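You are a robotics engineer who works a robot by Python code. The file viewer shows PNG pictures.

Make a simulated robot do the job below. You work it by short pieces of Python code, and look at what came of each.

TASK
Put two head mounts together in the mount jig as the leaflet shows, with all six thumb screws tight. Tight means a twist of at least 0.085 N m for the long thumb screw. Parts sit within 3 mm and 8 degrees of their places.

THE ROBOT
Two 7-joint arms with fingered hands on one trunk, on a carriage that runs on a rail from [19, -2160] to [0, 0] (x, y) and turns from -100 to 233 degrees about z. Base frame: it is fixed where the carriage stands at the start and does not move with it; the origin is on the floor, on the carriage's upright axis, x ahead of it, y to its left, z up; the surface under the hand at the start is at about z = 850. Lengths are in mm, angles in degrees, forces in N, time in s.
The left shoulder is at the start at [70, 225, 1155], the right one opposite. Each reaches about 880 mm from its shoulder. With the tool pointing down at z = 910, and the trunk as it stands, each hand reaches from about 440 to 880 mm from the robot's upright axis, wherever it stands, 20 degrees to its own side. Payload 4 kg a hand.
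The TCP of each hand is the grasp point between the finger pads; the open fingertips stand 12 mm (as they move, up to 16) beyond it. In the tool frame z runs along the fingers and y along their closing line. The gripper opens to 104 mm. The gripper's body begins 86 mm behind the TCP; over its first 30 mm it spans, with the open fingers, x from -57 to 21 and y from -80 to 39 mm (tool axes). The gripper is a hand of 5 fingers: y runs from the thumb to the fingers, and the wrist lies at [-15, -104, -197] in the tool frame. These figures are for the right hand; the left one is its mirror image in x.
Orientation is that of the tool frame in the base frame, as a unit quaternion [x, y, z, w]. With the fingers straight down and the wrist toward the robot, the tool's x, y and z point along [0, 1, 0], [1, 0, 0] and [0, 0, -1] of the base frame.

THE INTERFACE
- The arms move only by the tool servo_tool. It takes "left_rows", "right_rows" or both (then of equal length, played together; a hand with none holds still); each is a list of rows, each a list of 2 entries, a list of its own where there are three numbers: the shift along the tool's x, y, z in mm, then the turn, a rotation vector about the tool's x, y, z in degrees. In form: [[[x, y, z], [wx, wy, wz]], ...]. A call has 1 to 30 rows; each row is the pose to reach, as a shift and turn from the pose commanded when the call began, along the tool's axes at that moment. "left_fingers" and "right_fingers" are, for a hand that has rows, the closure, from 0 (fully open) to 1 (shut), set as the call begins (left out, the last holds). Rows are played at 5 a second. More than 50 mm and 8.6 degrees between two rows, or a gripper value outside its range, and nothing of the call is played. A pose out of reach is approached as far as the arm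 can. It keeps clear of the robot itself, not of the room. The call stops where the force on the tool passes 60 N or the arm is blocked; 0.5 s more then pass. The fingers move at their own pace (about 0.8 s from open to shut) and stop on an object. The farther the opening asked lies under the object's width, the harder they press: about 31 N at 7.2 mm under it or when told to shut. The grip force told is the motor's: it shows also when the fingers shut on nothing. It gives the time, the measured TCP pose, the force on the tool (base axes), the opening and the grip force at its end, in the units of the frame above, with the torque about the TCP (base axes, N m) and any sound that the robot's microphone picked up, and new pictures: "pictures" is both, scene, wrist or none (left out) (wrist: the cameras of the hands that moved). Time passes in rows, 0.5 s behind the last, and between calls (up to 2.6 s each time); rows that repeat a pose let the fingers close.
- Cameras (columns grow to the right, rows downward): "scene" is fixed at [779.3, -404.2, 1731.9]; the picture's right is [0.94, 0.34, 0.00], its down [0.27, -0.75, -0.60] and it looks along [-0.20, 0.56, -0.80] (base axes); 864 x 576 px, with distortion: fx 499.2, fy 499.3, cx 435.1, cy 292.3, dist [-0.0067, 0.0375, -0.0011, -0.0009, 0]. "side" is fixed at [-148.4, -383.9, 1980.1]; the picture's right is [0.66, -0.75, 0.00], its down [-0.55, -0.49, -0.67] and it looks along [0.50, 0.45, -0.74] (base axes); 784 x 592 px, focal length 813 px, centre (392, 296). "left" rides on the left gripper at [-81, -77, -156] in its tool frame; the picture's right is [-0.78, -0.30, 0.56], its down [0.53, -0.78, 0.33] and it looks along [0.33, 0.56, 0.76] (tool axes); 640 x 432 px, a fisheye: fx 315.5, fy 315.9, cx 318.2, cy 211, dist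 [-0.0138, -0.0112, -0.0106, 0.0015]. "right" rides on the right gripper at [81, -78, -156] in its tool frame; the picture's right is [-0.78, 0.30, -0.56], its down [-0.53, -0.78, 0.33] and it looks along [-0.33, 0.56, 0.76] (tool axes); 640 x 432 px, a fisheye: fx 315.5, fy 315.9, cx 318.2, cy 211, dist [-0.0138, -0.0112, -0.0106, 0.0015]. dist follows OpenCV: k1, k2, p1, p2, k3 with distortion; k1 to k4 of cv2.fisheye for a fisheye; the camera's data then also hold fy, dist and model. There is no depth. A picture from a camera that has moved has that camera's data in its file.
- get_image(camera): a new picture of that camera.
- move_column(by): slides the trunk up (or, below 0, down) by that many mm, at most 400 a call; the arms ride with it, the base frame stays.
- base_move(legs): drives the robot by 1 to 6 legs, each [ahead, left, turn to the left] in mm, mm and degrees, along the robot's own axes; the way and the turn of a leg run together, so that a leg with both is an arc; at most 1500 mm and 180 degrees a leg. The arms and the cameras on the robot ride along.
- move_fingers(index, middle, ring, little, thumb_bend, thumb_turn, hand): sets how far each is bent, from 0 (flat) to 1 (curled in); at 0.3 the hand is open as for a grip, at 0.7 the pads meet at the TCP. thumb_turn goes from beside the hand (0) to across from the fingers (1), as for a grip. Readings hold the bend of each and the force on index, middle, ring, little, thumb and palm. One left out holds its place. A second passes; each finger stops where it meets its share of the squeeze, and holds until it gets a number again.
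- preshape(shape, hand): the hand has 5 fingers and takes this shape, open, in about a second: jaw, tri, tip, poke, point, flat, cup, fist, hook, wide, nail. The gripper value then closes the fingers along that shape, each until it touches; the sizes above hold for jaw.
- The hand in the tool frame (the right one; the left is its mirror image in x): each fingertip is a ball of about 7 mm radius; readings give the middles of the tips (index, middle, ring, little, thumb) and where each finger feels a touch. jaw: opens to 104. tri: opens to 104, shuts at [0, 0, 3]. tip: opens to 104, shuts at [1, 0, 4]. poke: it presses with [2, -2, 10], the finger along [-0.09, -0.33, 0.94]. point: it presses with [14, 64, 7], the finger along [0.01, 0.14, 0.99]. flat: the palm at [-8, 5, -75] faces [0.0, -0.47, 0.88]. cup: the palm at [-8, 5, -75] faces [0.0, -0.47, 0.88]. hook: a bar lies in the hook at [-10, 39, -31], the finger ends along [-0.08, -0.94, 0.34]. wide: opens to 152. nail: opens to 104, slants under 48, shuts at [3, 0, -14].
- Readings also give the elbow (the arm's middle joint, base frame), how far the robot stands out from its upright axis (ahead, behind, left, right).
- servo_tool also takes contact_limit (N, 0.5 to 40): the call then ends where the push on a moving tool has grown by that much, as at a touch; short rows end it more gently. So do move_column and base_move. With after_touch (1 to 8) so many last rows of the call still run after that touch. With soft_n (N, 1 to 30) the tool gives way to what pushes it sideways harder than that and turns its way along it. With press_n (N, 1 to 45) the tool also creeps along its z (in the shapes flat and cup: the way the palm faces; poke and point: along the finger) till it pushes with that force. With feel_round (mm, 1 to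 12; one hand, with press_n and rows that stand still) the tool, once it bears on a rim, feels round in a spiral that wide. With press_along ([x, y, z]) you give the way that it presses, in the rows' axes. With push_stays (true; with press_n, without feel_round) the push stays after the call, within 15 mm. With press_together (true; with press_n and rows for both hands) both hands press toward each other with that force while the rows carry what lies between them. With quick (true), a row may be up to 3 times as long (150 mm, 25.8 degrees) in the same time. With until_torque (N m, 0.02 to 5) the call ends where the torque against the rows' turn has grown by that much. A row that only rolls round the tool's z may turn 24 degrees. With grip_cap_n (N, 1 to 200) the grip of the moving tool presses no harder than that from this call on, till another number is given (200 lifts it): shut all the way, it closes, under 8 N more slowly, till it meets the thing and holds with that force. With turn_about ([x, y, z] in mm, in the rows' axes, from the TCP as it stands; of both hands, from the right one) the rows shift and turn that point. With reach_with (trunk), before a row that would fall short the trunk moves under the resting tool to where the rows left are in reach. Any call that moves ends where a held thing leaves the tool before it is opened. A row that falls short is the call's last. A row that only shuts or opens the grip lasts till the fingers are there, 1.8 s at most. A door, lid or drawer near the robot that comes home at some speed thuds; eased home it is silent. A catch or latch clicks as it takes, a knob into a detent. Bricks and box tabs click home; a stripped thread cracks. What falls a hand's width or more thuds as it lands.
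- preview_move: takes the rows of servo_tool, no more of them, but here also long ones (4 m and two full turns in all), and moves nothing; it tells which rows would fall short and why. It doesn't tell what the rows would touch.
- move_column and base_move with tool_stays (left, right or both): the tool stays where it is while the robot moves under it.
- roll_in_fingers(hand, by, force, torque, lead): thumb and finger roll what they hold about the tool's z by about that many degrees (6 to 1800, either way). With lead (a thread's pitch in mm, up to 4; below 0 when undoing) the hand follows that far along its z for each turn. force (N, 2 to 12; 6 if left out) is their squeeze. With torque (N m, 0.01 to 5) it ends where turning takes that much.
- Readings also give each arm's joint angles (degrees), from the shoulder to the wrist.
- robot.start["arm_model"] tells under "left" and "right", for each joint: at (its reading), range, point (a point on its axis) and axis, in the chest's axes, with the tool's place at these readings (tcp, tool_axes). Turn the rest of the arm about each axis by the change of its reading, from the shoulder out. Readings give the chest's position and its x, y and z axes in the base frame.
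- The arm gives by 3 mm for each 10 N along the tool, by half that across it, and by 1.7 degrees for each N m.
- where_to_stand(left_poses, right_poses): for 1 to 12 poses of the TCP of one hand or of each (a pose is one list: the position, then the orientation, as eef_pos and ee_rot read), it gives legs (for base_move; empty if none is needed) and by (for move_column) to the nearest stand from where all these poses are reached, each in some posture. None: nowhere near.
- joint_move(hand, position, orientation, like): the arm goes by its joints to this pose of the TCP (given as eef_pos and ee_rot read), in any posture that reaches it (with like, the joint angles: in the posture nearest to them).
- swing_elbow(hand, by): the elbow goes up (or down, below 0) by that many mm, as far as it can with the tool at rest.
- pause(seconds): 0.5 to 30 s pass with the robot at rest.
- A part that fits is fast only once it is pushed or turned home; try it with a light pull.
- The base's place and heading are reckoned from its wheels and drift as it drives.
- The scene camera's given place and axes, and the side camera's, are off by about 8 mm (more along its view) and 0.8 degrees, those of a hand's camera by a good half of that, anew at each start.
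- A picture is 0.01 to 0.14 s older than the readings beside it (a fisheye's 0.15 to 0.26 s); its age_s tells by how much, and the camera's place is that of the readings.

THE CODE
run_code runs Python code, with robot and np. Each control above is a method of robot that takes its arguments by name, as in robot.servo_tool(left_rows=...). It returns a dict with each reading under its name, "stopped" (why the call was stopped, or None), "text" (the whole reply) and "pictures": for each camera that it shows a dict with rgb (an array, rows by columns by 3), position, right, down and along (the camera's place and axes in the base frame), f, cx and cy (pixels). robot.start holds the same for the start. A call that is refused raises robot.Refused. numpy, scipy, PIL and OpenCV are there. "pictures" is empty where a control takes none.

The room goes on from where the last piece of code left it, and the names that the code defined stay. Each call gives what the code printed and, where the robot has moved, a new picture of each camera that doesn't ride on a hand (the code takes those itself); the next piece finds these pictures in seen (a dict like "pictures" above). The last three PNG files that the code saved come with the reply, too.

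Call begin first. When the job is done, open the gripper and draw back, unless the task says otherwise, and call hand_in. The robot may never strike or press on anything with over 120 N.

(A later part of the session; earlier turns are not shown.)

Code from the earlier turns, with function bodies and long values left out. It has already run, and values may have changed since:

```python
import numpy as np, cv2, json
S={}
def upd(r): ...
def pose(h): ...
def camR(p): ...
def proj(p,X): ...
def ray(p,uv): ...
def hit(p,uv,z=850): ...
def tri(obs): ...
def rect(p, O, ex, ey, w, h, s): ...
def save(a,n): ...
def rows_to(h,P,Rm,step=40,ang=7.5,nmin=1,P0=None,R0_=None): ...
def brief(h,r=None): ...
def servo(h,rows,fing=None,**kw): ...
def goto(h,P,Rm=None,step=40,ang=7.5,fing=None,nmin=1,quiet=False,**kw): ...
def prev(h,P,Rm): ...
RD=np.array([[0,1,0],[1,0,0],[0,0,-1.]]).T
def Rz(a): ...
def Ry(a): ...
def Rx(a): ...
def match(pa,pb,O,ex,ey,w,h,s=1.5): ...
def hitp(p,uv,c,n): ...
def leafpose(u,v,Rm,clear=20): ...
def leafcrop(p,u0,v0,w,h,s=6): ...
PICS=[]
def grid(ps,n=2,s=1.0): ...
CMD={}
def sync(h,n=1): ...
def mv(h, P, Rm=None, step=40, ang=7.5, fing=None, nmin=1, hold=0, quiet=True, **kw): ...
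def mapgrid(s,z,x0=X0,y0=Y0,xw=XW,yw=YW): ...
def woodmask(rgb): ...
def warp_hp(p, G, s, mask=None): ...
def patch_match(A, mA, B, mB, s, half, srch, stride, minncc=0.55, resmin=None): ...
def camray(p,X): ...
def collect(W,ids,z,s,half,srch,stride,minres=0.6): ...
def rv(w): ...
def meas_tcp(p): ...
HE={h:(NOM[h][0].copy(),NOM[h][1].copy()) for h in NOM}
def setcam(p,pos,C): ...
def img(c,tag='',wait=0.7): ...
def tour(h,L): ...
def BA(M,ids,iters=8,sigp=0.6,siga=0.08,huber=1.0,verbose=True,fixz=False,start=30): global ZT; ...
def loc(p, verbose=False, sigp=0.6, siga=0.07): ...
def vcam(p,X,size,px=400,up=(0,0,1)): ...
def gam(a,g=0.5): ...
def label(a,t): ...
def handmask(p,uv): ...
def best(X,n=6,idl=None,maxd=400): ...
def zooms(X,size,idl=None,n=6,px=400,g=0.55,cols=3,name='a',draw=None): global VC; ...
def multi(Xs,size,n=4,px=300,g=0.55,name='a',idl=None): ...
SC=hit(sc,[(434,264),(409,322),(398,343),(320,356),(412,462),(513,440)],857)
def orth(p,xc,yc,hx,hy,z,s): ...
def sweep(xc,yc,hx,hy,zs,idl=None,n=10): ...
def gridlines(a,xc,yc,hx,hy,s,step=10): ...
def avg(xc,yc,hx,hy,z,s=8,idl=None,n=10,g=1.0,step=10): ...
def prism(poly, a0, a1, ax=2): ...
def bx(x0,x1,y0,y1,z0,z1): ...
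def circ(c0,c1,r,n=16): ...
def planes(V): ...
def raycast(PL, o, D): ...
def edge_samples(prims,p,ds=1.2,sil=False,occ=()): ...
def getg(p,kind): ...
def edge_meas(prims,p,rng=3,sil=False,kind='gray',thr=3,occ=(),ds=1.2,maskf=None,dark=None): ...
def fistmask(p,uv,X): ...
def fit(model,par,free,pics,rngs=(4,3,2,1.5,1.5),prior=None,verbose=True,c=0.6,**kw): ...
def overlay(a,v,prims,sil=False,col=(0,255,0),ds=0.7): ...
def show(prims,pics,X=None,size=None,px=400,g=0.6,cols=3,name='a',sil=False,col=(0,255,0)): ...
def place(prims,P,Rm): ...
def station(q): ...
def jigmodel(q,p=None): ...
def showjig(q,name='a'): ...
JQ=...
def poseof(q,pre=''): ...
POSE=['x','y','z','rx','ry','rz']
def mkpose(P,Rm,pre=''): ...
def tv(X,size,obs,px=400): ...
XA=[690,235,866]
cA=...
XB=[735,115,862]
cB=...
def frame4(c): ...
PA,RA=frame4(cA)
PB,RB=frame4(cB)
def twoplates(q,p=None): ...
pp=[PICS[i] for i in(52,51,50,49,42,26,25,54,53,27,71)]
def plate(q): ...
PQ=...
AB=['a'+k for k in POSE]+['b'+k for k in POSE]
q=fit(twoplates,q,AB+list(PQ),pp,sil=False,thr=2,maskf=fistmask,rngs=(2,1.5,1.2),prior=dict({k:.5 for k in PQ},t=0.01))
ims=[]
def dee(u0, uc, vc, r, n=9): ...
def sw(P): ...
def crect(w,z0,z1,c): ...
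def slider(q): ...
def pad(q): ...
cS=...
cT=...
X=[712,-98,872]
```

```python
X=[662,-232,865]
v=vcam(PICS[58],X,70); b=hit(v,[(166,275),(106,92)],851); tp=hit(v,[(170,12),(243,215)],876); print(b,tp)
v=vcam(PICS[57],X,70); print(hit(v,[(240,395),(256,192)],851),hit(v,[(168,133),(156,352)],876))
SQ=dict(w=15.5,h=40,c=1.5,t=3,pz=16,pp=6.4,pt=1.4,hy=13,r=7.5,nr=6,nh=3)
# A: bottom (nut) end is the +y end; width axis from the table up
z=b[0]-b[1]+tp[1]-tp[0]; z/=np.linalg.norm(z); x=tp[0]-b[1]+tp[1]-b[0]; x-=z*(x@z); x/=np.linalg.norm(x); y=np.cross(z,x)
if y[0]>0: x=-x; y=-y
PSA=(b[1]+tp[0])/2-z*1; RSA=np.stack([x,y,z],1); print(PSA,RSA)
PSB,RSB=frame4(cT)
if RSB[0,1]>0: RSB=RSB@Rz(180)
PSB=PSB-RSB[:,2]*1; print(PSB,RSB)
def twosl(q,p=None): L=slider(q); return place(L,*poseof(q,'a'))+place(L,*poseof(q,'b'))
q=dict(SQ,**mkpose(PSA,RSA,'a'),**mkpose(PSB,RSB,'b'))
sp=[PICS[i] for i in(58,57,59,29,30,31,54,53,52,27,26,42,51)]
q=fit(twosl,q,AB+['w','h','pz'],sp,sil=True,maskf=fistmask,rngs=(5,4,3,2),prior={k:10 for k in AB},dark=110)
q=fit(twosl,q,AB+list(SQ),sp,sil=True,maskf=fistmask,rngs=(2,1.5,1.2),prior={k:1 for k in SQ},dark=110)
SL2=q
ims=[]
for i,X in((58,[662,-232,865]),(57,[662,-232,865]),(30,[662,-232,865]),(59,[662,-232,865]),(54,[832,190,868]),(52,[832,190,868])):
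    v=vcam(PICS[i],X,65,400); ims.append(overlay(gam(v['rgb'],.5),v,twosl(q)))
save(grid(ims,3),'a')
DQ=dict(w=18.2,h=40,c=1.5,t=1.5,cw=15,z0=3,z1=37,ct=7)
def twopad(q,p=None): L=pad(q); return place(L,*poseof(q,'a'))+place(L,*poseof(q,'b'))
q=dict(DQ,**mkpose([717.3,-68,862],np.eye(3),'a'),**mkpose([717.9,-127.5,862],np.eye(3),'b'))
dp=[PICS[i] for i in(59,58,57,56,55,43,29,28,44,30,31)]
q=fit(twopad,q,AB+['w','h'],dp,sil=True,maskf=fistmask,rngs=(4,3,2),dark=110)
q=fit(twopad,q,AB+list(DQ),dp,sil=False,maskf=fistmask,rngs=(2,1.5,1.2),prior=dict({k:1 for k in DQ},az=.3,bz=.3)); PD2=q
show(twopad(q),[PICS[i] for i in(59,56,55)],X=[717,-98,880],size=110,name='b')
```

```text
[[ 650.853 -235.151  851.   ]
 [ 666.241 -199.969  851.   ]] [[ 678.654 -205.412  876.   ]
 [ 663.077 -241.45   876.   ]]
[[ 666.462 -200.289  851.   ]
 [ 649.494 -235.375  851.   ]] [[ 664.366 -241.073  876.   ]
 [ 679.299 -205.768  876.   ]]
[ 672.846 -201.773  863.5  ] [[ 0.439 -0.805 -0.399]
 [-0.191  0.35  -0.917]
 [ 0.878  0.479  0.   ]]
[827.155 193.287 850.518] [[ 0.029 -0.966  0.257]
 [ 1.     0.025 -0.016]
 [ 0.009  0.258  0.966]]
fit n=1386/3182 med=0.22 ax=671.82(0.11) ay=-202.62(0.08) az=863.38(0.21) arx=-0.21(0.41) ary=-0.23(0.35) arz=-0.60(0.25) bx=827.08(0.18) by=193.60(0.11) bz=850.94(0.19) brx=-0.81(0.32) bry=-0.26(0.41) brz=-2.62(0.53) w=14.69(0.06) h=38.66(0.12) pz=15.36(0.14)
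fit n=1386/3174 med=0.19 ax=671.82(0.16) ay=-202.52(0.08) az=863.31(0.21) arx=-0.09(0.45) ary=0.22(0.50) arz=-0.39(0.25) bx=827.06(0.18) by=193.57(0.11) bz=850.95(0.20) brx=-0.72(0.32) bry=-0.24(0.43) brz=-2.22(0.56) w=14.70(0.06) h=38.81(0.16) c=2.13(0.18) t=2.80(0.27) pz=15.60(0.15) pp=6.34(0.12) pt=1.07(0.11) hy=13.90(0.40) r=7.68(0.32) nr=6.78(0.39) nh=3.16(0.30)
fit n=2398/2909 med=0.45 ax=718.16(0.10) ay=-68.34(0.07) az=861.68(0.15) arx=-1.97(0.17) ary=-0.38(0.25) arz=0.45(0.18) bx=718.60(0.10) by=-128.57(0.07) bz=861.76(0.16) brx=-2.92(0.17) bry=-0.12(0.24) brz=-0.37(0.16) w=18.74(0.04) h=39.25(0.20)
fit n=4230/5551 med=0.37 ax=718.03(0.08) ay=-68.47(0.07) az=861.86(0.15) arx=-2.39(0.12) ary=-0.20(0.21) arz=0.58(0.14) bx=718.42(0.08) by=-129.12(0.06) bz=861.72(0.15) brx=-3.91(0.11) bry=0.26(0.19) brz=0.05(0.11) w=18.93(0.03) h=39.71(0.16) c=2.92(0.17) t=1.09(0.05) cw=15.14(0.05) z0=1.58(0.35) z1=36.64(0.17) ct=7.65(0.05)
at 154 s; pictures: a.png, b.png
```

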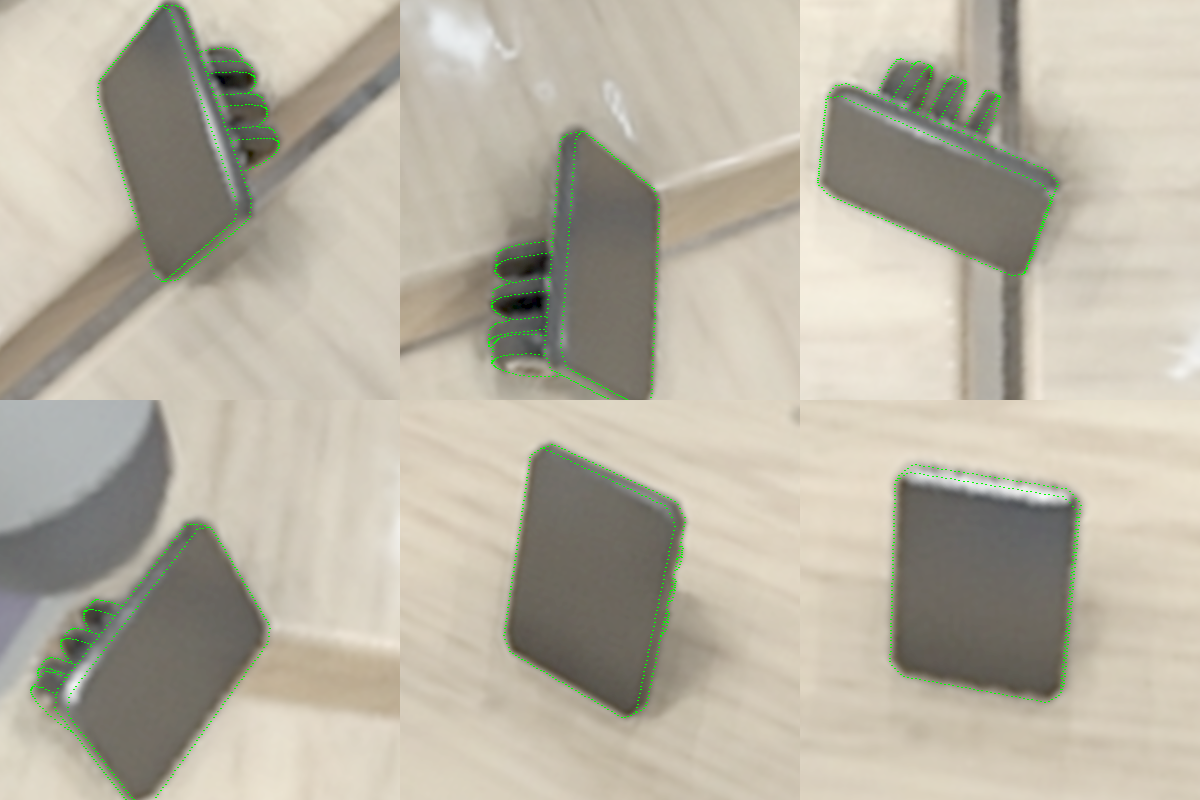

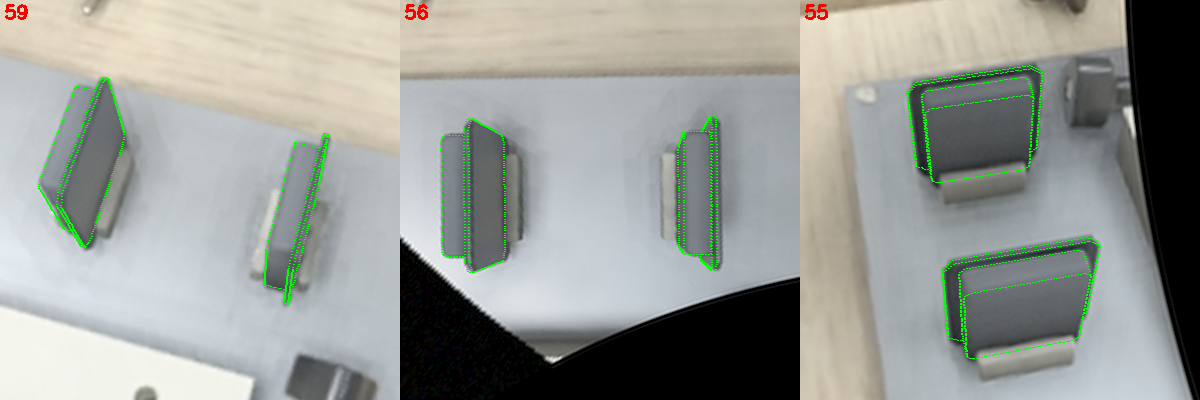

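```python
# link frame as link 1 in the jig: origin at the two-prong hole's middle, body runs to -y, nut at +x
def link(q):
    L=[bx(-q['bw'],q['bw'],-q['b1'],-q['b0'],-q['bh'],q['bh'])]
    for k in(-1,1): z=k*q['pp']/2; L.append(prism(sw(dee(-q['b0'],0,0,q['r'])),z-q['pt'],z+q['pt']))
    for k in(-1,0,1): x=k*q['pp']; L.append(prism(dee(-q['b1'],-q['L'],0,q['r']),x-q['pt'],x+q['pt'],0))
    x=q['pp']+q['pt']; L.append(prism(circ(-q['L'],0,q['nr'],12),x,x+q['nh'],0))
    return L
KQ=dict(bw=7.7,bh=7.5,b0=8.5,b1=20,pp=6.35,pt=1.3,r=7.5,L=28,nr=6,nh=3)
def yawto(d): return Rz(np.degrees(np.arctan2(d[1],d[0]))-90)   # local +y along d
init=[]
for X,i,h2,e3 in(([568,599,858],0,(75,133),(265,152)),([570,516,858],64,(83,131),(262,188)),([460,651,858],61,(68,147),(260,165)),([422,716,858],60,(73,186),(248,110))):
    v=vcam(PICS[i],X,55,300); a=hit(v,h2,862 if i==0 else 858)[0]; b=hit(v,e3,858)[0]; a[2]=857.6; init.append((a,yawto(a-b))); print(a,b)
def nlinks(q,p=None):
    L=link(q); return sum([place(L,*poseof(q,'k%d'%n)) for n in range(4)],[])
q=dict(KQ)
for n,(P,Rm) in enumerate(init): q.update(mkpose(P,Rm,'k%d'%n))
KP=['k%d%s'%(n,k) for n in range(4) for k in POSE]
lp=[PICS[i] for i in(0,1,60,61,62,63,64,65,66,67)]
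q=fit(nlinks,q,[k for k in KP if k[2:] in('x','y','rz')],lp,sil=True,maskf=fistmask,rngs=(4,3,2),dark=120,verbose=False)
q=fit(nlinks,q,KP+list(KQ),lp,sil=True,maskf=fistmask,rngs=(2,1.5,1.2),dark=120,prior={k:1 for k in KQ}); LK4=q
ims=[]
for n,i in((0,63),(1,64),(2,61),(3,62),(0,61),(1,63),(2,63),(3,60)):
    P,Rm=poseof(q,'k%d'%n); v=vcam(PICS[i],P+Rm@[0,-14,0],55,330); ims.append(overlay(gam(v['rgb'],.5),v,nlinks(q)))
save(grid(ims,4),'a')
# cap frame as on the plate: x along, z up from its underside
def cap(q):
    return [bx(-q['l'],q['l'],-q['w'],q['w'],0,q['h0']),bx(-q['l'],q['l'],-q['w1'],q['w1'],q['h0'],q['h1']),bx(-q['l'],q['l'],-q['w2'],q['w2'],q['h2'],q['h3']),bx(q['l']-2.5,q['l'],-q['w2'],q['w2'],q['h1'],q['h2']),bx(-q['l'],-q['l']+2.5,-q['w2'],q['w2'],q['h1'],q['h2'])]
CQ=dict(l=18,w=8.5,h0=2,w1=4,h1=6,w2=1.7,h2=10,h3=13)
init=[]
for X,i,a,b in(([594,710,858],61,(73,130),(196,277)),([461,590,858],63,(63,211),(288,283))):
    v=vcam(PICS[i],X,55,350); a,b=hit(v,[a,b],851); d=(a-b)/np.linalg.norm(a-b); nrm=np.cross([0,0,1],d); nrm*=np.sign(nrm@v['along']); P=(a+b)/2+8.5*nrm; P[2]=850; init.append((P,Rz(np.degrees(np.arctan2(d[1],d[0]))))); print(a,b)
def twocap(q,p=None): L=cap(q); return place(L,*poseof(q,'a'))+place(L,*poseof(q,'b'))
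q=dict(CQ,**mkpose(*init[0],'a'),**mkpose(*init[1],'b'))
q=fit(twocap,q,['ax','ay','arz','bx','by','brz','l','w','h3'],lp,sil=True,kind='orange',maskf=fistmask,rngs=(4,3,2))
q=fit(twocap,q,['ax','ay','arz','bx','by','brz']+list(CQ),lp,sil=True,kind='orange',maskf=fistmask,rngs=(2,1.5,1.2),prior={k:1 for k in CQ}); CP2=q
ims=[]
for n,i in(('a',61),('a',66),('b',63),('b',65)):
    P,Rm=poseof(q,n); v=vcam(PICS[i],P+[0,0,5],50,330); ims.append(overlay(gam(v['rgb'],.9),v,twocap(q)))
save(grid(ims,4),'b')
```

```text
[576.814 609.434 857.6  ] [555.516 582.026 858.   ]
[573.551 528.337 857.6  ] [562.984 495.589 858.   ]
[460.517 666.024 857.6  ] [457.267 630.846 858.   ]
[415.4   730.424 857.6  ] [429.173 698.02  858.   ]
fit n=3608/5006 med=0.20 k0x=577.21(0.14) k0y=609.37(0.09) k0z=857.43(0.19) k0rx=-0.11(0.55) k0ry=0.35(0.67) k0rz=0.33(0.29) k1x=573.63(0.10) k1y=528.52(0.08) k1z=857.62(0.16) k1rx=0.80(0.45) k1ry=1.15(0.62) k1rz=-0.33(0.26) k2x=460.30(0.06) k2y=665.90(0.09) k2z=857.42(0.19) k2rx=-0.14(0.52) k2ry=1.22(0.41) k2rz=-0.16(0.15) k3x=415.35(0.07) k3y=729.99(0.11) k3z=857.16(0.26) k3rx=-0.15(0.66) k3ry=0.68(0.49) k3rz=1.46(0.17) bw=7.21(0.06) bh=7.14(0.12) b0=8.52(0.14) b1=19.92(0.17) pp=6.35(0.03) pt=1.05(0.04) r=7.22(0.04) L=28.00(0.10) nr=5.68(0.09) nh=3.40(0.09)
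[604.349 731.435 851.   ] [580.882 702.191 851.   ]
[447.483 602.56  851.   ] [458.798 566.377 851.   ]
fit n=1401/2229 med=0.27 ax=599.61(0.10) ay=711.85(0.10) arz=0.25(0.30) bx=461.02(0.04) by=587.34(0.06) brz=0.52(0.16) l=18.65(0.05) w=8.73(0.03) h3=14.00(0.21)
fit n=1342/2164 med=0.26 ax=599.41(0.11) ay=711.80(0.10) arz=0.07(0.32) bx=460.94(0.04) by=587.37(0.05) brz=0.50(0.16) l=18.56(0.06) w=8.64(0.04) h0=2.57(0.19) w1=4.31(0.15) h1=7.02(0.37) w2=1.93(0.11) h2=10.28(0.84) h3=13.71(0.25)
at 154 s; pictures: a.png, b.png
```

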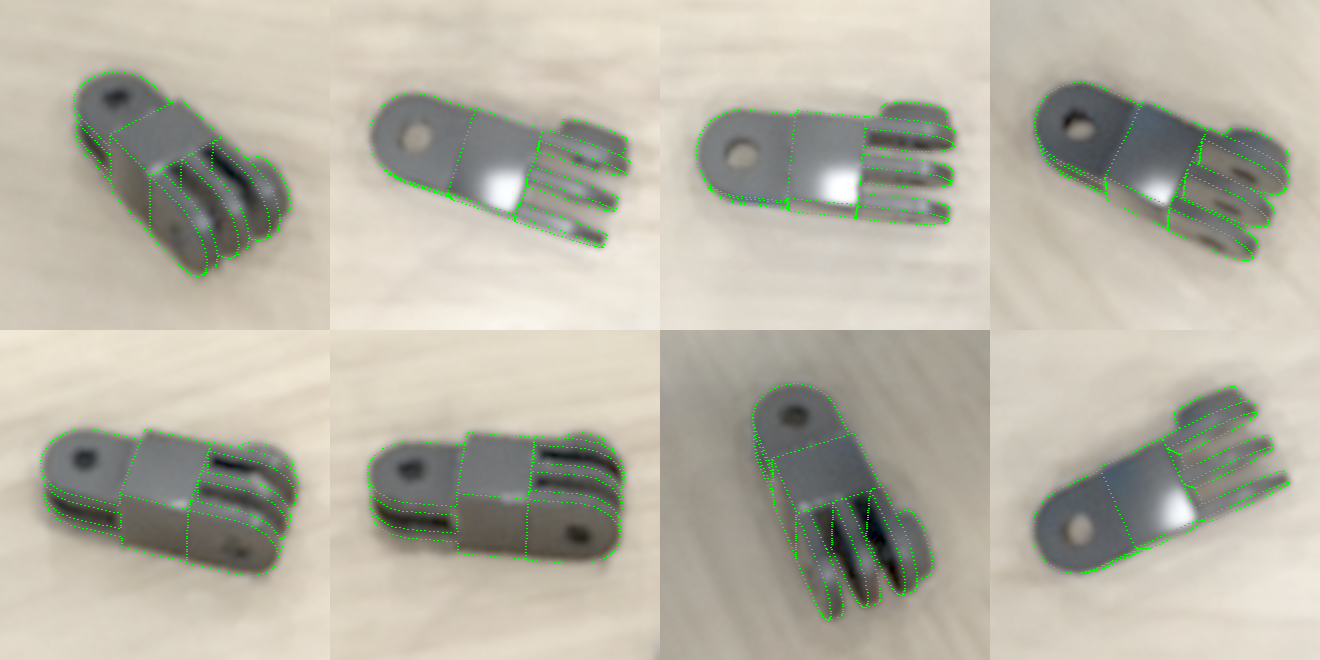

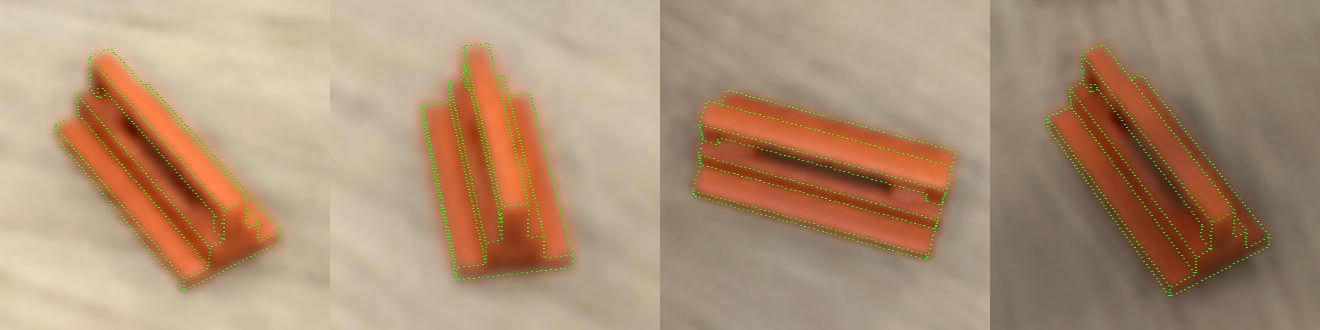

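```python
# clamp frame as in the jig: origin at the prong hole's middle, body to -y
def clamp(q):
    L=[bx(-q['w'],q['w'],-q['y2'],-q['y1'],-q['hh'],q['hh'])]
    for s_ in(-1,1): L.append(bx(s_*q['wi'],s_*q['w'],-q['y3'],-q['y2'],-q['hh'],q['hh']))
    L.append(prism(circ(q['dz'],0,q['dr'],16),-q['y1']+1.0,-q['d0'],1)); L.append(prism(circ(q['dz'],0,q['nr'],12),-q['d0'],-q['n0'],1))
    for k in(-1,1): z=q['dz']+k*q['pp']/2; L.append(prism(sw(dee(-q['n0'],0,0,q['r'])),z-q['pt'],z+q['pt']))
    return L
MQ=dict(w=39,y1=19,y2=31,y3=49,hh=14,wi=34,dr=13,d0=12.5,nr=8,n0=9,dz=0,pp=6.35,pt=1.1,r=7.2)
init=[]
for X,i,h_,a,b in(([572,250,865],25,(135,213),(45,120),(233,252)),([468,-97,865],45,(149,231),(37,162),(280,192))):
    v=vcam(PICS[i],X,115,330); h_=hit(v,h_,866)[0]; a,b=hit(v,[a,b],879); d=(a-b)/np.linalg.norm(a-b); nrm=np.cross([0,0,1],d); nrm*=np.sign(nrm@(h_-a)); h_[2]=864.5; init.append((h_,yawto(nrm))); print(h_,a,b)
def twocl(q,p=None): L=clamp(q); return place(L,*poseof(q,'a'))+place(L,*poseof(q,'b'))
q=dict(MQ,**mkpose(*init[0],'a'),**mkpose(*init[1],'b'))
cp=[PICS[i] for i in(51,50,25,72,69,68,70,49,23,46,45,32,31,33,40)]
q=fit(twocl,q,['ax','ay','az','arz','bx','by','bz','brz','w','y1','y2','y3','hh'],cp,sil=True,maskf=fistmask,rngs=(5,4,3,2),dark=120)
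q=fit(twocl,q,AB+[k for k in MQ if k not in('pp','pt')],cp,sil=True,maskf=fistmask,rngs=(2,1.5,1.2),dark=120,prior={k:1 for k in MQ}); CL2=q
ims=[]
for n,i in(('a',51),('a',50),('a',69),('b',46),('b',45),('b',31)):
    P,Rm=poseof(q,n); v=vcam(PICS[i],P+Rm@[0,-22,0],105,400); ims.append(overlay(gam(v['rgb'],.5),v,twocl(q)))
save(grid(ims,3),'a')
# screw frame: origin on the axis at the sleeve's end (the shoulder), z toward the knob
def knob(R,f,n=5):
    P=[]; rr=2*f-R   # lobe radius for flats at f
    rr=max(rr,1.); 
    for k in range(3):
        a=k*2*np.pi/3; c=(R-rr)*np.array([np.cos(a),np.sin(a)])
        P+=[c+rr*np.array([np.cos(a+t),np.sin(a+t)]) for t in np.linspace(-np.pi/3,np.pi/3,n)]
    return P
def screw(q):
    return [prism(circ(0,0,q['tr'],10),-q['tl'],0),prism(circ(0,0,q['sr'],14),0,q['k0']),prism(knob(q['kr'],q['kf']),q['k0'],q['k1'])]
WQ=dict(tr=2.3,tl=17,sr=4.3,k0=32,k1=43,kr=12,kf=9)
Xs=np.round(SC+[8,0,0]); init=[]
for X,i,k_,s_,zs in zip(Xs,(70,41,41,46,59,56),((100,55),(155,112),(104,58),(58,45),(108,35),(142,52)),((145,143),(55,62),(85,172),(148,122),(99,155),(77,135)),(865,854,854,854,867,854)):
    v=vcam(PICS[i],X,80,240); a=hit(v,k_,871 if zs==867 else 859)[0]; b=hit(v,s_,zs)[0]; z=(a-b)/np.linalg.norm(a-b); x=np.array([0,0,1.])-z*z[2]; x/=np.linalg.norm(x); init.append((b,np.stack([x,np.cross(z,x),z],1))); print(a,b,np.linalg.norm(a-b))
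def nscr(q,p=None):
    L=screw(q); return sum([place(L,*poseof(q,'s%d'%n)) for n in range(6)],[])
q=dict(WQ)
for n,(P,Rm) in enumerate(init): q.update(mkpose(P,Rm,'s%d'%n))
SP=['s%d%s'%(n,k) for n in range(6) for k in POSE]
wp=[PICS[i] for i in(70,69,72,68,50,41,47,39,48,46,32,40,22,57,59,29,58,56,55,28,25,73)]
jig_occ=jigmodel(JQ)
q=fit(nscr,q,SP+['k0','k1'],wp,sil=True,maskf=fistmask,rngs=(5,4,3,2),dark=150,verbose=False,occ=jig_occ,prior={k:5 for k in SP})
q=fit(nscr,q,SP+list(WQ),wp,sil=True,maskf=fistmask,rngs=(2,1.5,1.2),dark=150,prior={k:1.5 for k in WQ},occ=jig_occ); SW6=q
ims=[]
for n,i in((0,70),(1,41),(2,47),(3,46),(4,59),(5,56),(0,72),(4,58)):
    P,Rm=poseof(q,'s%d'%n); v=vcam(PICS[i],P+Rm@[0,0,13],75,330); ims.append(overlay(gam(v['rgb'],.6),v,nscr(q)))
save(grid(ims,4),'b')
```

```text
[555.345 260.471 864.5  ] [587.01  289.112 879.   ] [542.235 224.728 879.   ]
[445.082 -91.285 864.5  ] [470.081 -54.417 879.   ] [ 459.568 -134.044  879.   ]
fit n=3550/8885 med=0.41 ax=555.49(0.07) ay=261.78(0.06) az=859.94(0.15) arz=1.43(0.09) bx=445.61(0.06) by=-90.62(0.05) bz=867.77(0.10) brz=0.21(0.05) w=39.21(0.05) y1=19.77(0.07) y2=32.91(0.08) y3=50.42(0.08) hh=17.68(0.10)
fit n=3195/8880 med=0.30 ax=556.33(0.11) ay=261.61(0.08) az=857.31(0.21) arx=0.33(0.21) ary=-3.32(0.21) arz=1.50(0.09) bx=445.88(0.11) by=-90.67(0.05) bz=867.30(0.13) brx=-0.23(0.14) bry=-0.61(0.12) brz=0.19(0.06) w=39.21(0.05) y1=19.54(0.11) y2=32.72(0.12) y3=50.13(0.12) hh=17.63(0.11) wi=33.51(0.08) dr=13.71(0.11) d0=12.73(0.14) nr=8.12(0.15) n0=8.71(0.34) dz=0.46(0.16) r=7.46(0.06)
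[560.456 291.235 859.   ] [525.53  278.808 865.   ] 37.55365663194129
[550.506 110.827 859.   ] [546.919 150.462 854.   ] 40.10931486513967
[560.881  64.94  859.   ] [524.727  78.837 854.   ] 39.05458578515206
[429.223   3.905 859.   ] [402.615 -25.414 854.   ] 39.907447865666285
[ 680.006 -145.322  871.   ] [ 642.329 -142.95   867.   ] 37.96298719062574
[836.815 -48.077 859.   ] [799.887 -42.005 854.   ] 37.75652044268808
fit n=8384/17847 med=0.26 s0x=524.75(0.12) s0y=279.12(0.07) s0z=868.93(0.17) s0rx=-1.83(0.69) s0ry=3.46(0.36) s0rz=0.32(0.20) s1x=547.30(0.06) s1y=148.60(0.09) s1z=854.07(0.16) s1rx=-1.41(0.29) s1ry=1.29(0.68) s1rz=-0.22(0.14) s2x=523.97(0.09) s2y=78.72(0.05) s2z=854.40(0.12) s2rx=1.10(0.65) s2ry=-1.47(0.32) s2rz=1.13(0.11) s3x=403.28(0.08) s3y=-23.75(0.08) s3z=853.46(0.20) s3rx=1.93(0.64) s3ry=-0.49(0.69) s3rz=0.91(0.13) s4x=642.60(0.09) s4y=-142.82(0.05) s4z=862.27(0.13) s4rx=-0.82(0.85) s4ry=-2.68(0.27) s4rz=-0.96(0.14) s5x=800.30(0.11) s5y=-41.27(0.05) s5z=854.05(0.12) s5rx=0.22(0.79) s5ry=-0.92(0.29) s5rz=-0.14(0.14) tr=2.51(0.03) tl=18.37(0.14) sr=4.65(0.02) k0=31.74(0.09) k1=43.18(0.09) kr=12.46(0.04) kf=8.89(0.05)
at 154 s; pictures: a.png, b.png
```

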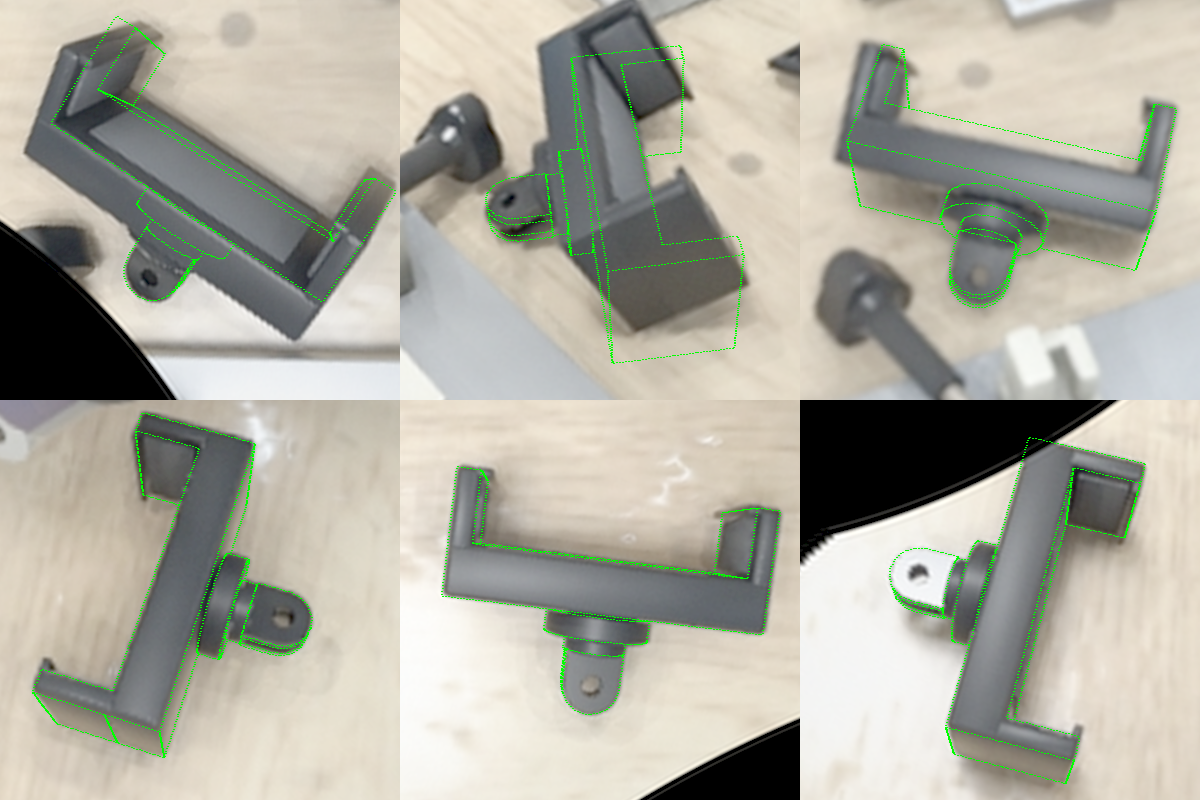

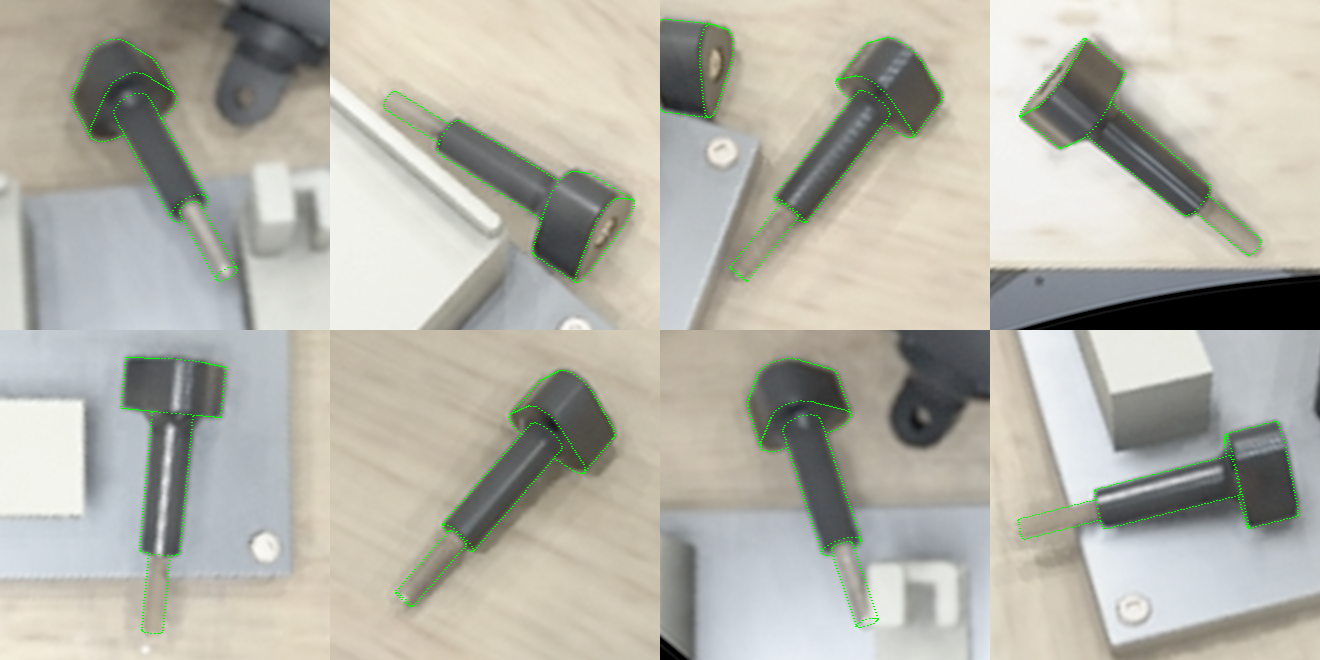

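```python
q=dict(CL2); P,Rm=poseof(q,'a'); Rm=yawto(Rm[:,1]); q.update(mkpose([555.5,261,857],Rm@Rx(-35),'a'))
q=fit(twocl,q,['a'+k for k in POSE],cp,sil=True,maskf=fistmask,rngs=(6,5,4,3,2),dark=120,prior={'a'+k:10 for k in POSE})
q=fit(twocl,q,AB+[k for k in MQ if k not in('pp','pt')],cp,sil=True,maskf=fistmask,rngs=(2,1.5,1.2),dark=120,prior={k:1 for k in MQ}); CL2=q
ims=[]
for n,i in(('a',51),('a',50),('a',69)):
    P,Rm=poseof(q,n); v=vcam(PICS[i],P+Rm@[0,-22,0],105,330); ims.append(overlay(gam(v['rgb'],.5),v,twocl(q)))
save(grid(ims,3),'a')
mv('right',[520,0,1060],RD)
for sh in('tip','nail','tri'):
    r=upd(robot.preshape(shape=sh,hand='right')); print(sh,S['right_opening'],S['right_bend'],S['right_fingertips'])
    for f in(0.4,0.7,0.85,1.0):
        servo('right',[[[0,0,0],[0,0,0]]]*3,f,grip_cap_n=8); print(' ',f,S['right_opening'],S['right_grip_force'],S['right_bend'],S['right_fingertips'])
```

```text
fit n=4694/8812 med=0.32 ax=556.07(0.05) ay=261.38(0.04) az=856.85(0.08) arx=3.62(0.11) ary=5.64(0.11) arz=-0.21(0.07)
fit n=4467/8825 med=0.26 ax=555.93(0.09) ay=261.42(0.07) az=857.16(0.10) arx=3.79(0.11) ary=5.70(0.11) arz=-0.31(0.07) bx=445.85(0.10) by=-90.58(0.05) bz=867.54(0.12) brx=-0.29(0.14) bry=-0.65(0.12) brz=0.19(0.06) w=39.03(0.04) y1=19.73(0.11) y2=32.51(0.11) y3=50.03(0.11) hh=17.87(0.08) wi=33.52(0.08) dr=13.51(0.09) d0=12.73(0.13) nr=8.13(0.12) n0=8.57(0.25) dz=0.10(0.12) r=7.29(0.06)
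tip 93.4 [0.33, 0.93, 0.97, 0.97, 0.33, 0.97] [[2.1, 55.5, 3.7], [-8.6, -4.1, -48.0], [-24.7, -8.5, -58.3], [-35.0, -8.3, -62.8], [2.3, -57.0, 2.2]]
  0.4 62.4 0.0 [0.46, 0.93, 0.95, 0.96, 0.45, 1.0] [[0.0, 38.1, 3.7], [-9.0, -4.1, -46.9], [-25.7, -6.7, -55.2], [-36.4, -7.8, -62.2], [-0.2, -40.0, 3.2]]
  0.7 30.7 0.1 [0.57, 0.93, 0.95, 0.96, 0.58, 1.0] [[-0.3, 22.8, 3.8], [-8.7, -3.4, -48.9], [-24.5, -6.8, -54.9], [-36.4, -7.8, -62.2], [0.5, -24.3, 3.3]]
  0.85 14.4 0.1 [0.64, 0.93, 0.95, 0.96, 0.65, 1.0] [[0.7, 13.9, 3.8], [-9.4, -3.4, -46.7], [-25.5, -7.1, -55.5], [-36.4, -7.8, -62.2], [-0.1, -16.5, 2.8]]
  1.0 0.2 7.8 [0.7, 0.96, 0.98, 0.99, 0.7, 1.0] [[1.9, 3.9, 3.1], [-8.6, -4.0, -51.6], [-24.9, -7.5, -59.4], [-36.6, -7.5, -66.0], [0.1, -4.9, 2.6]]
nail 94.9 [0.33, 0.94, 0.96, 0.98, 0.34, 0.98] [[0.3, 53.6, 3.6], [-9.2, -3.8, -49.6], [-25.2, -6.3, -56.2], [-35.8, -9.0, -64.1], [1.1, -54.7, 3.1]]
  0.4 62.6 0.1 [0.49, 0.93, 0.95, 0.96, 0.38, 1.0] [[-0.1, 38.0, -2.8], [-9.5, -3.1, -47.1], [-24.9, -6.9, -55.2], [-37.2, -9.2, -61.5], [-0.5, -39.8, -4.1]]
  0.7 32.3 0.0 [0.7, 0.93, 0.95, 0.96, 0.5, 1.0] [[1.3, 23.2, -13.7], [-9.5, -3.1, -47.1], [-24.9, -6.9, -55.2], [-37.2, -9.2, -61.5], [2.7, -23.6, -15.4]]
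  0.85 15.7 0.1 [0.73, 0.93, 0.95, 0.96, 0.5, 1.0] [[2.8, 15.5, -13.2], [-9.5, -3.1, -47.1], [-24.9, -6.9, -55.2], [-37.2, -9.2, -61.5], [2.0, -16.0, -14.6]]
  1.0 0.0 8.4 [0.77, 0.95, 0.97, 0.98, 0.5, 1.0] [[3.9, 2.9, -13.8], [-8.1, -4.0, -49.9], [-25.1, -7.2, -57.4], [-36.2, -8.3, -65.0], [1.4, -7.4, -14.6]]
tri 92.8 [0.33, 0.36, 0.96, 0.97, 0.34, 0.98] [[8.0, 54.9, 4.1], [-9.7, 50.8, 3.6], [-24.7, -7.1, -57.7], [-35.4, -8.9, -64.1], [1.4, -56.9, 2.2]]
  0.4 62.2 0.0 [0.46, 0.46, 0.95, 0.96, 0.46, 0.99] [[9.4, 37.7, 3.6], [-9.0, 38.9, 2.9], [-25.4, -6.9, -55.5], [-36.2, -9.0, -62.1], [0.2, -39.6, 3.2]]
  0.7 31.4 0.2 [0.58, 0.58, 0.95, 0.96, 0.57, 1.0] [[9.1, 22.2, 4.4], [-9.4, 21.8, 4.4], [-25.4, -6.9, -55.5], [-35.8, -8.6, -61.2], [0.0, -24.6, 2.8]]
  0.85 14.2 0.0 [0.65, 0.65, 0.95, 0.97, 0.65, 1.0] [[9.7, 14.1, 4.4], [-8.6, 13.8, 4.3], [-25.4, -7.2, -55.6], [-36.1, -7.8, -62.0], [1.5, -15.0, 2.2]]
  1.0 0.0 8.0 [0.7, 0.71, 0.99, 1.0, 0.7, 1.0] [[9.4, 5.0, 4.3], [-8.5, 5.4, 2.2], [-24.8, -6.5, -61.2], [-36.0, -8.4, -67.3], [-0.1, -1.8, 2.0]]
at 176 s; pictures: scene, side, a.png
```

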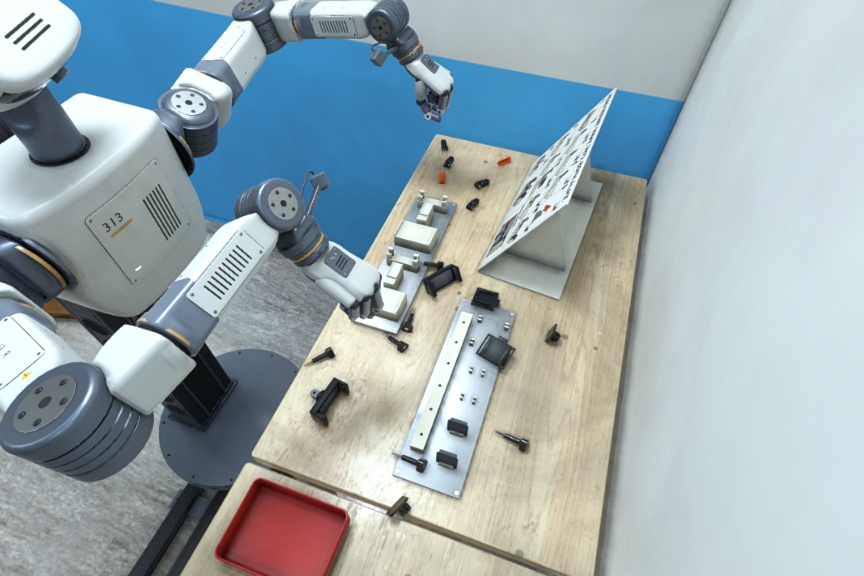

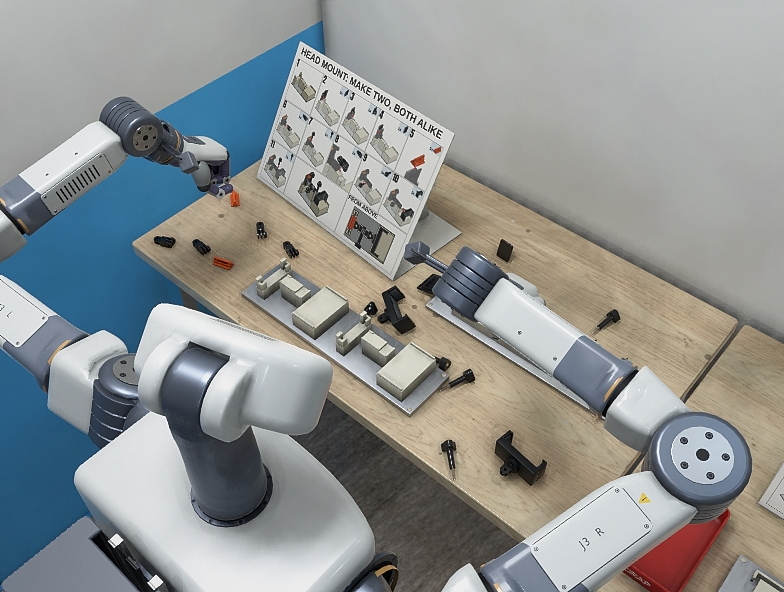

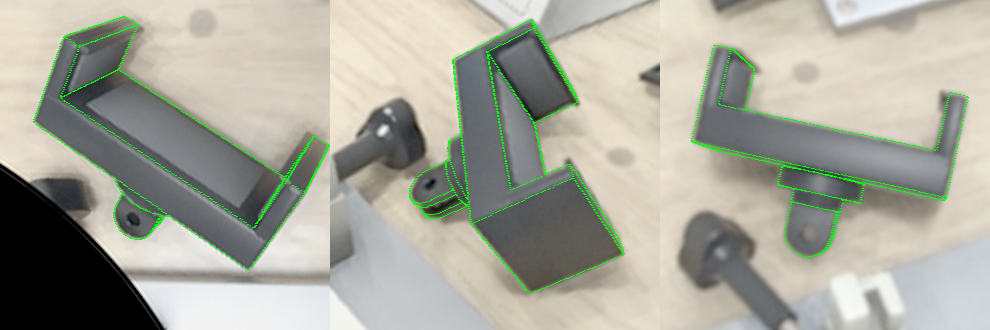

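```python
def sync(h):
    upd(robot.pause(seconds=0.5)); CMD[h]=pose(h)
mv('right',[520,0,1120],RD)
upd(robot.preshape(shape='tip',hand='right')); servo('right',[[[0,0,0],[0,0,0]]]*3,0.82)
Rm=Rx(-55)@RD; cam=np.array([490,210,1170.]); P=cam-Rm@HE['left'][0]; print(P,prev('left',P,Rm)[:200])
mv('left',[500,350,1060],Rx(-25)@RD); mv('left',P,Rm)
def toolview(p,h,size=200,off=(0,0,-50),px=600,step=20):
    P,Rm=pose(h); v=vcam(p,P+Rm@np.array(off),size,px); a=v['rgb'].copy()
    for y in range(-80,81,step):
        for z in range(-120,21,step):
            q=proj(v,P+Rm@[0,y,z])[0]; cv2.circle(a,(int(q[0]),int(q[1])),2 if (y or z) else 4,(255,0,0),-1)
    for t in S[h+'_fingertips']:
        q=proj(v,P+Rm@t)[0]; cv2.circle(a,(int(q[0]),int(q[1])),int(7*v['f']/np.linalg.norm(P+Rm@t-v['position'])),(0,255,0),1)
    return a
ims=[]; HP={}
for sh,f in(('tip',0.82),('tip',0.4),('nail',0.82)):
    upd(robot.preshape(shape=sh,hand='right')); servo('right',[[[0,0,0],[0,0,0]]]*3,f)
    p=img('left'); p2=img('right',wait=0); HP[(sh,f)]=(p,p2); ims.append(toolview(p,'right',px=480))
    ims.append(cv2.resize(p2['rgb'][60:380,160:480],(480,480),interpolation=cv2.INTER_CUBIC))
save(grid(ims[::2]+ims[1::2],3),'b')
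```

```text
[ 574.828  124.481 1012.802] every row is in reach
left fingertips at the last pose, as now bent (base frame): [[571.0, 169.0, 1051.0], [569.0, 177.0, 1038.0], [566.0, 191.0, 1028.0], [566.0, 201.0, 1021.0], [594.0, 130.0, 1041.0
at 195 s; pictures: scene, side, b.png
```

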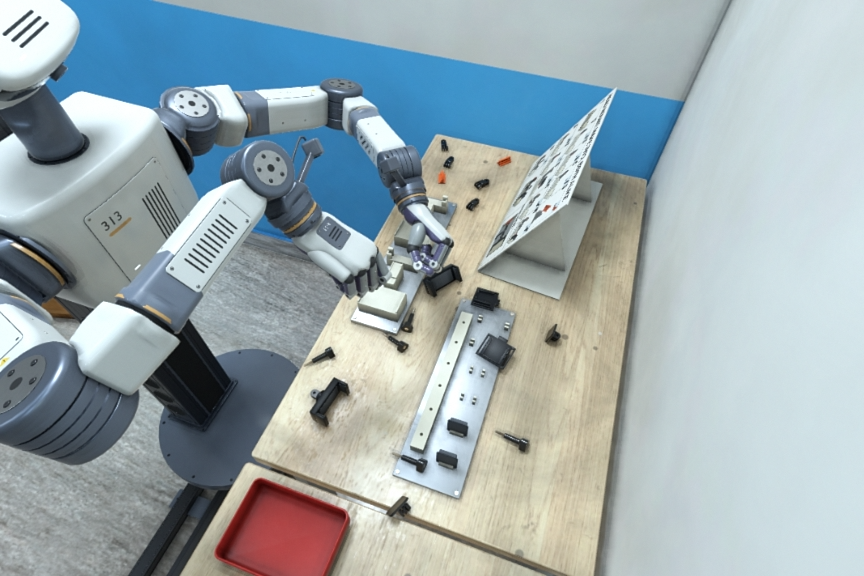

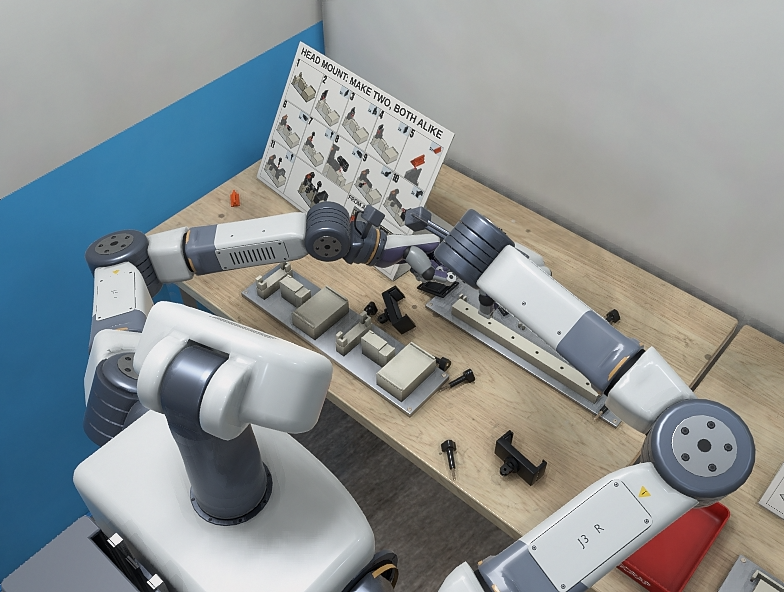

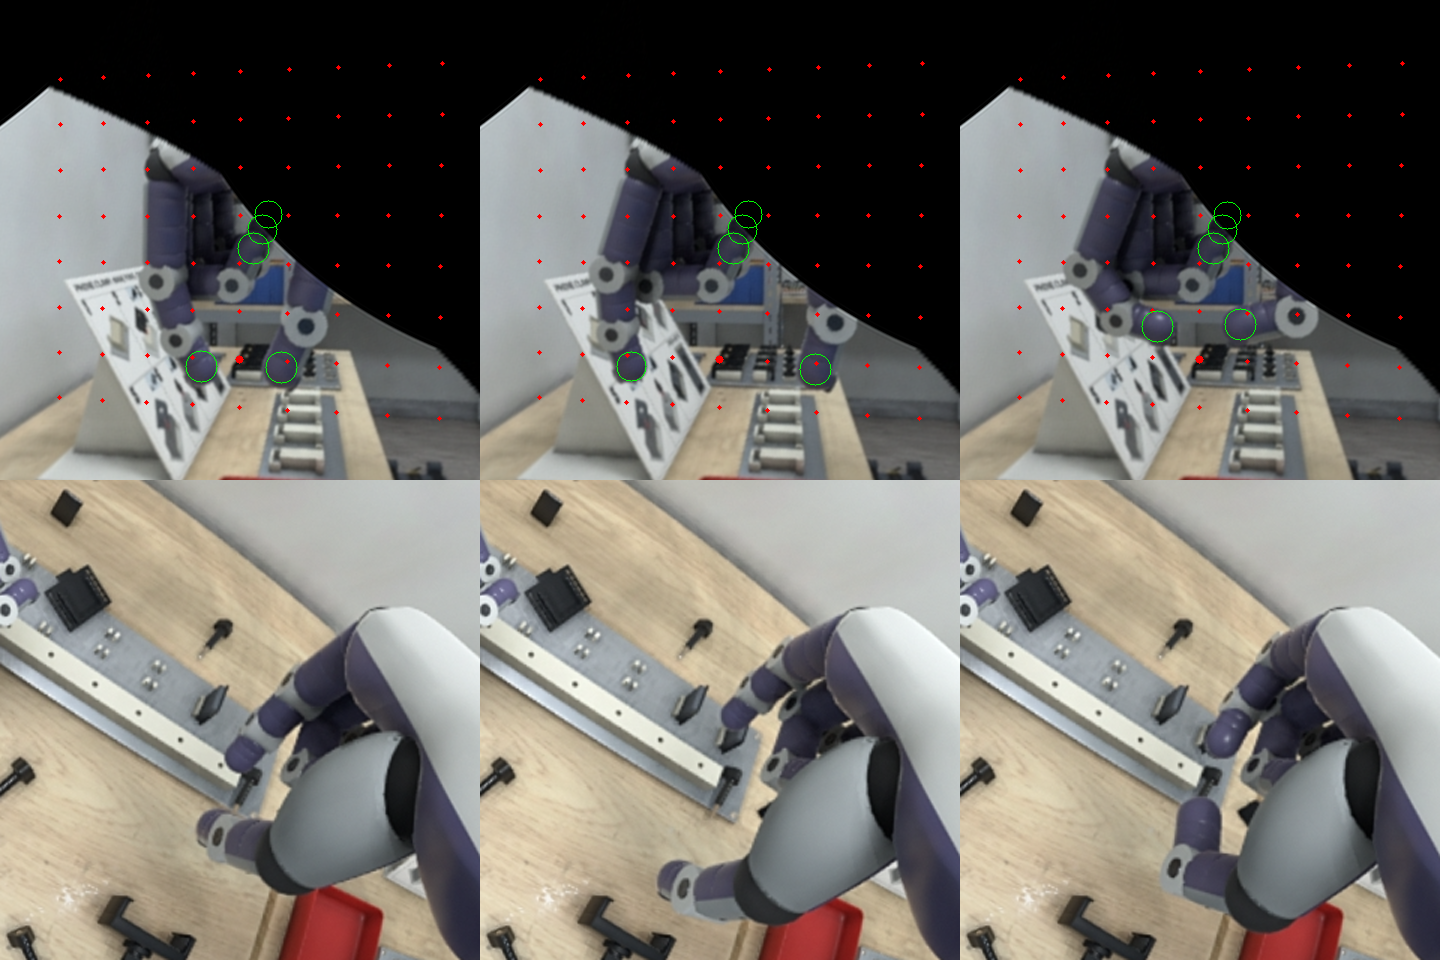

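```python
mv('left',[500,350,1060],Rx(-25)@RD); mv('left',[450,500,1060],RD)
print(sweep(655,40,15,60,np.arange(865,895,1.),idl=[53,42,43,27,28,41,40,52,26]))
print(sweep(745,-20,25,60,np.arange(855,880,1.),idl=[53,42,43,27,28,55,56]))
print(sweep(640,-165,10,12,np.arange(850,870,.5),idl=[57,58,59,29,30,28]))
save(avg(697,30,80,215,880,3.2,idl=[42,43,27,28,41,26],step=20),'a')
save(avg(697,30,80,215,862,3.2,idl=[42,43,27,28,26],step=20),'b')
```

```text
[(878.0, 0.61), (891.0, 0.36)]
[(857.0, 0.52), (869.0, 0.51)]
[(858.5, 0.69)]
at 198 s; pictures: scene, side, a.png, b.png
```

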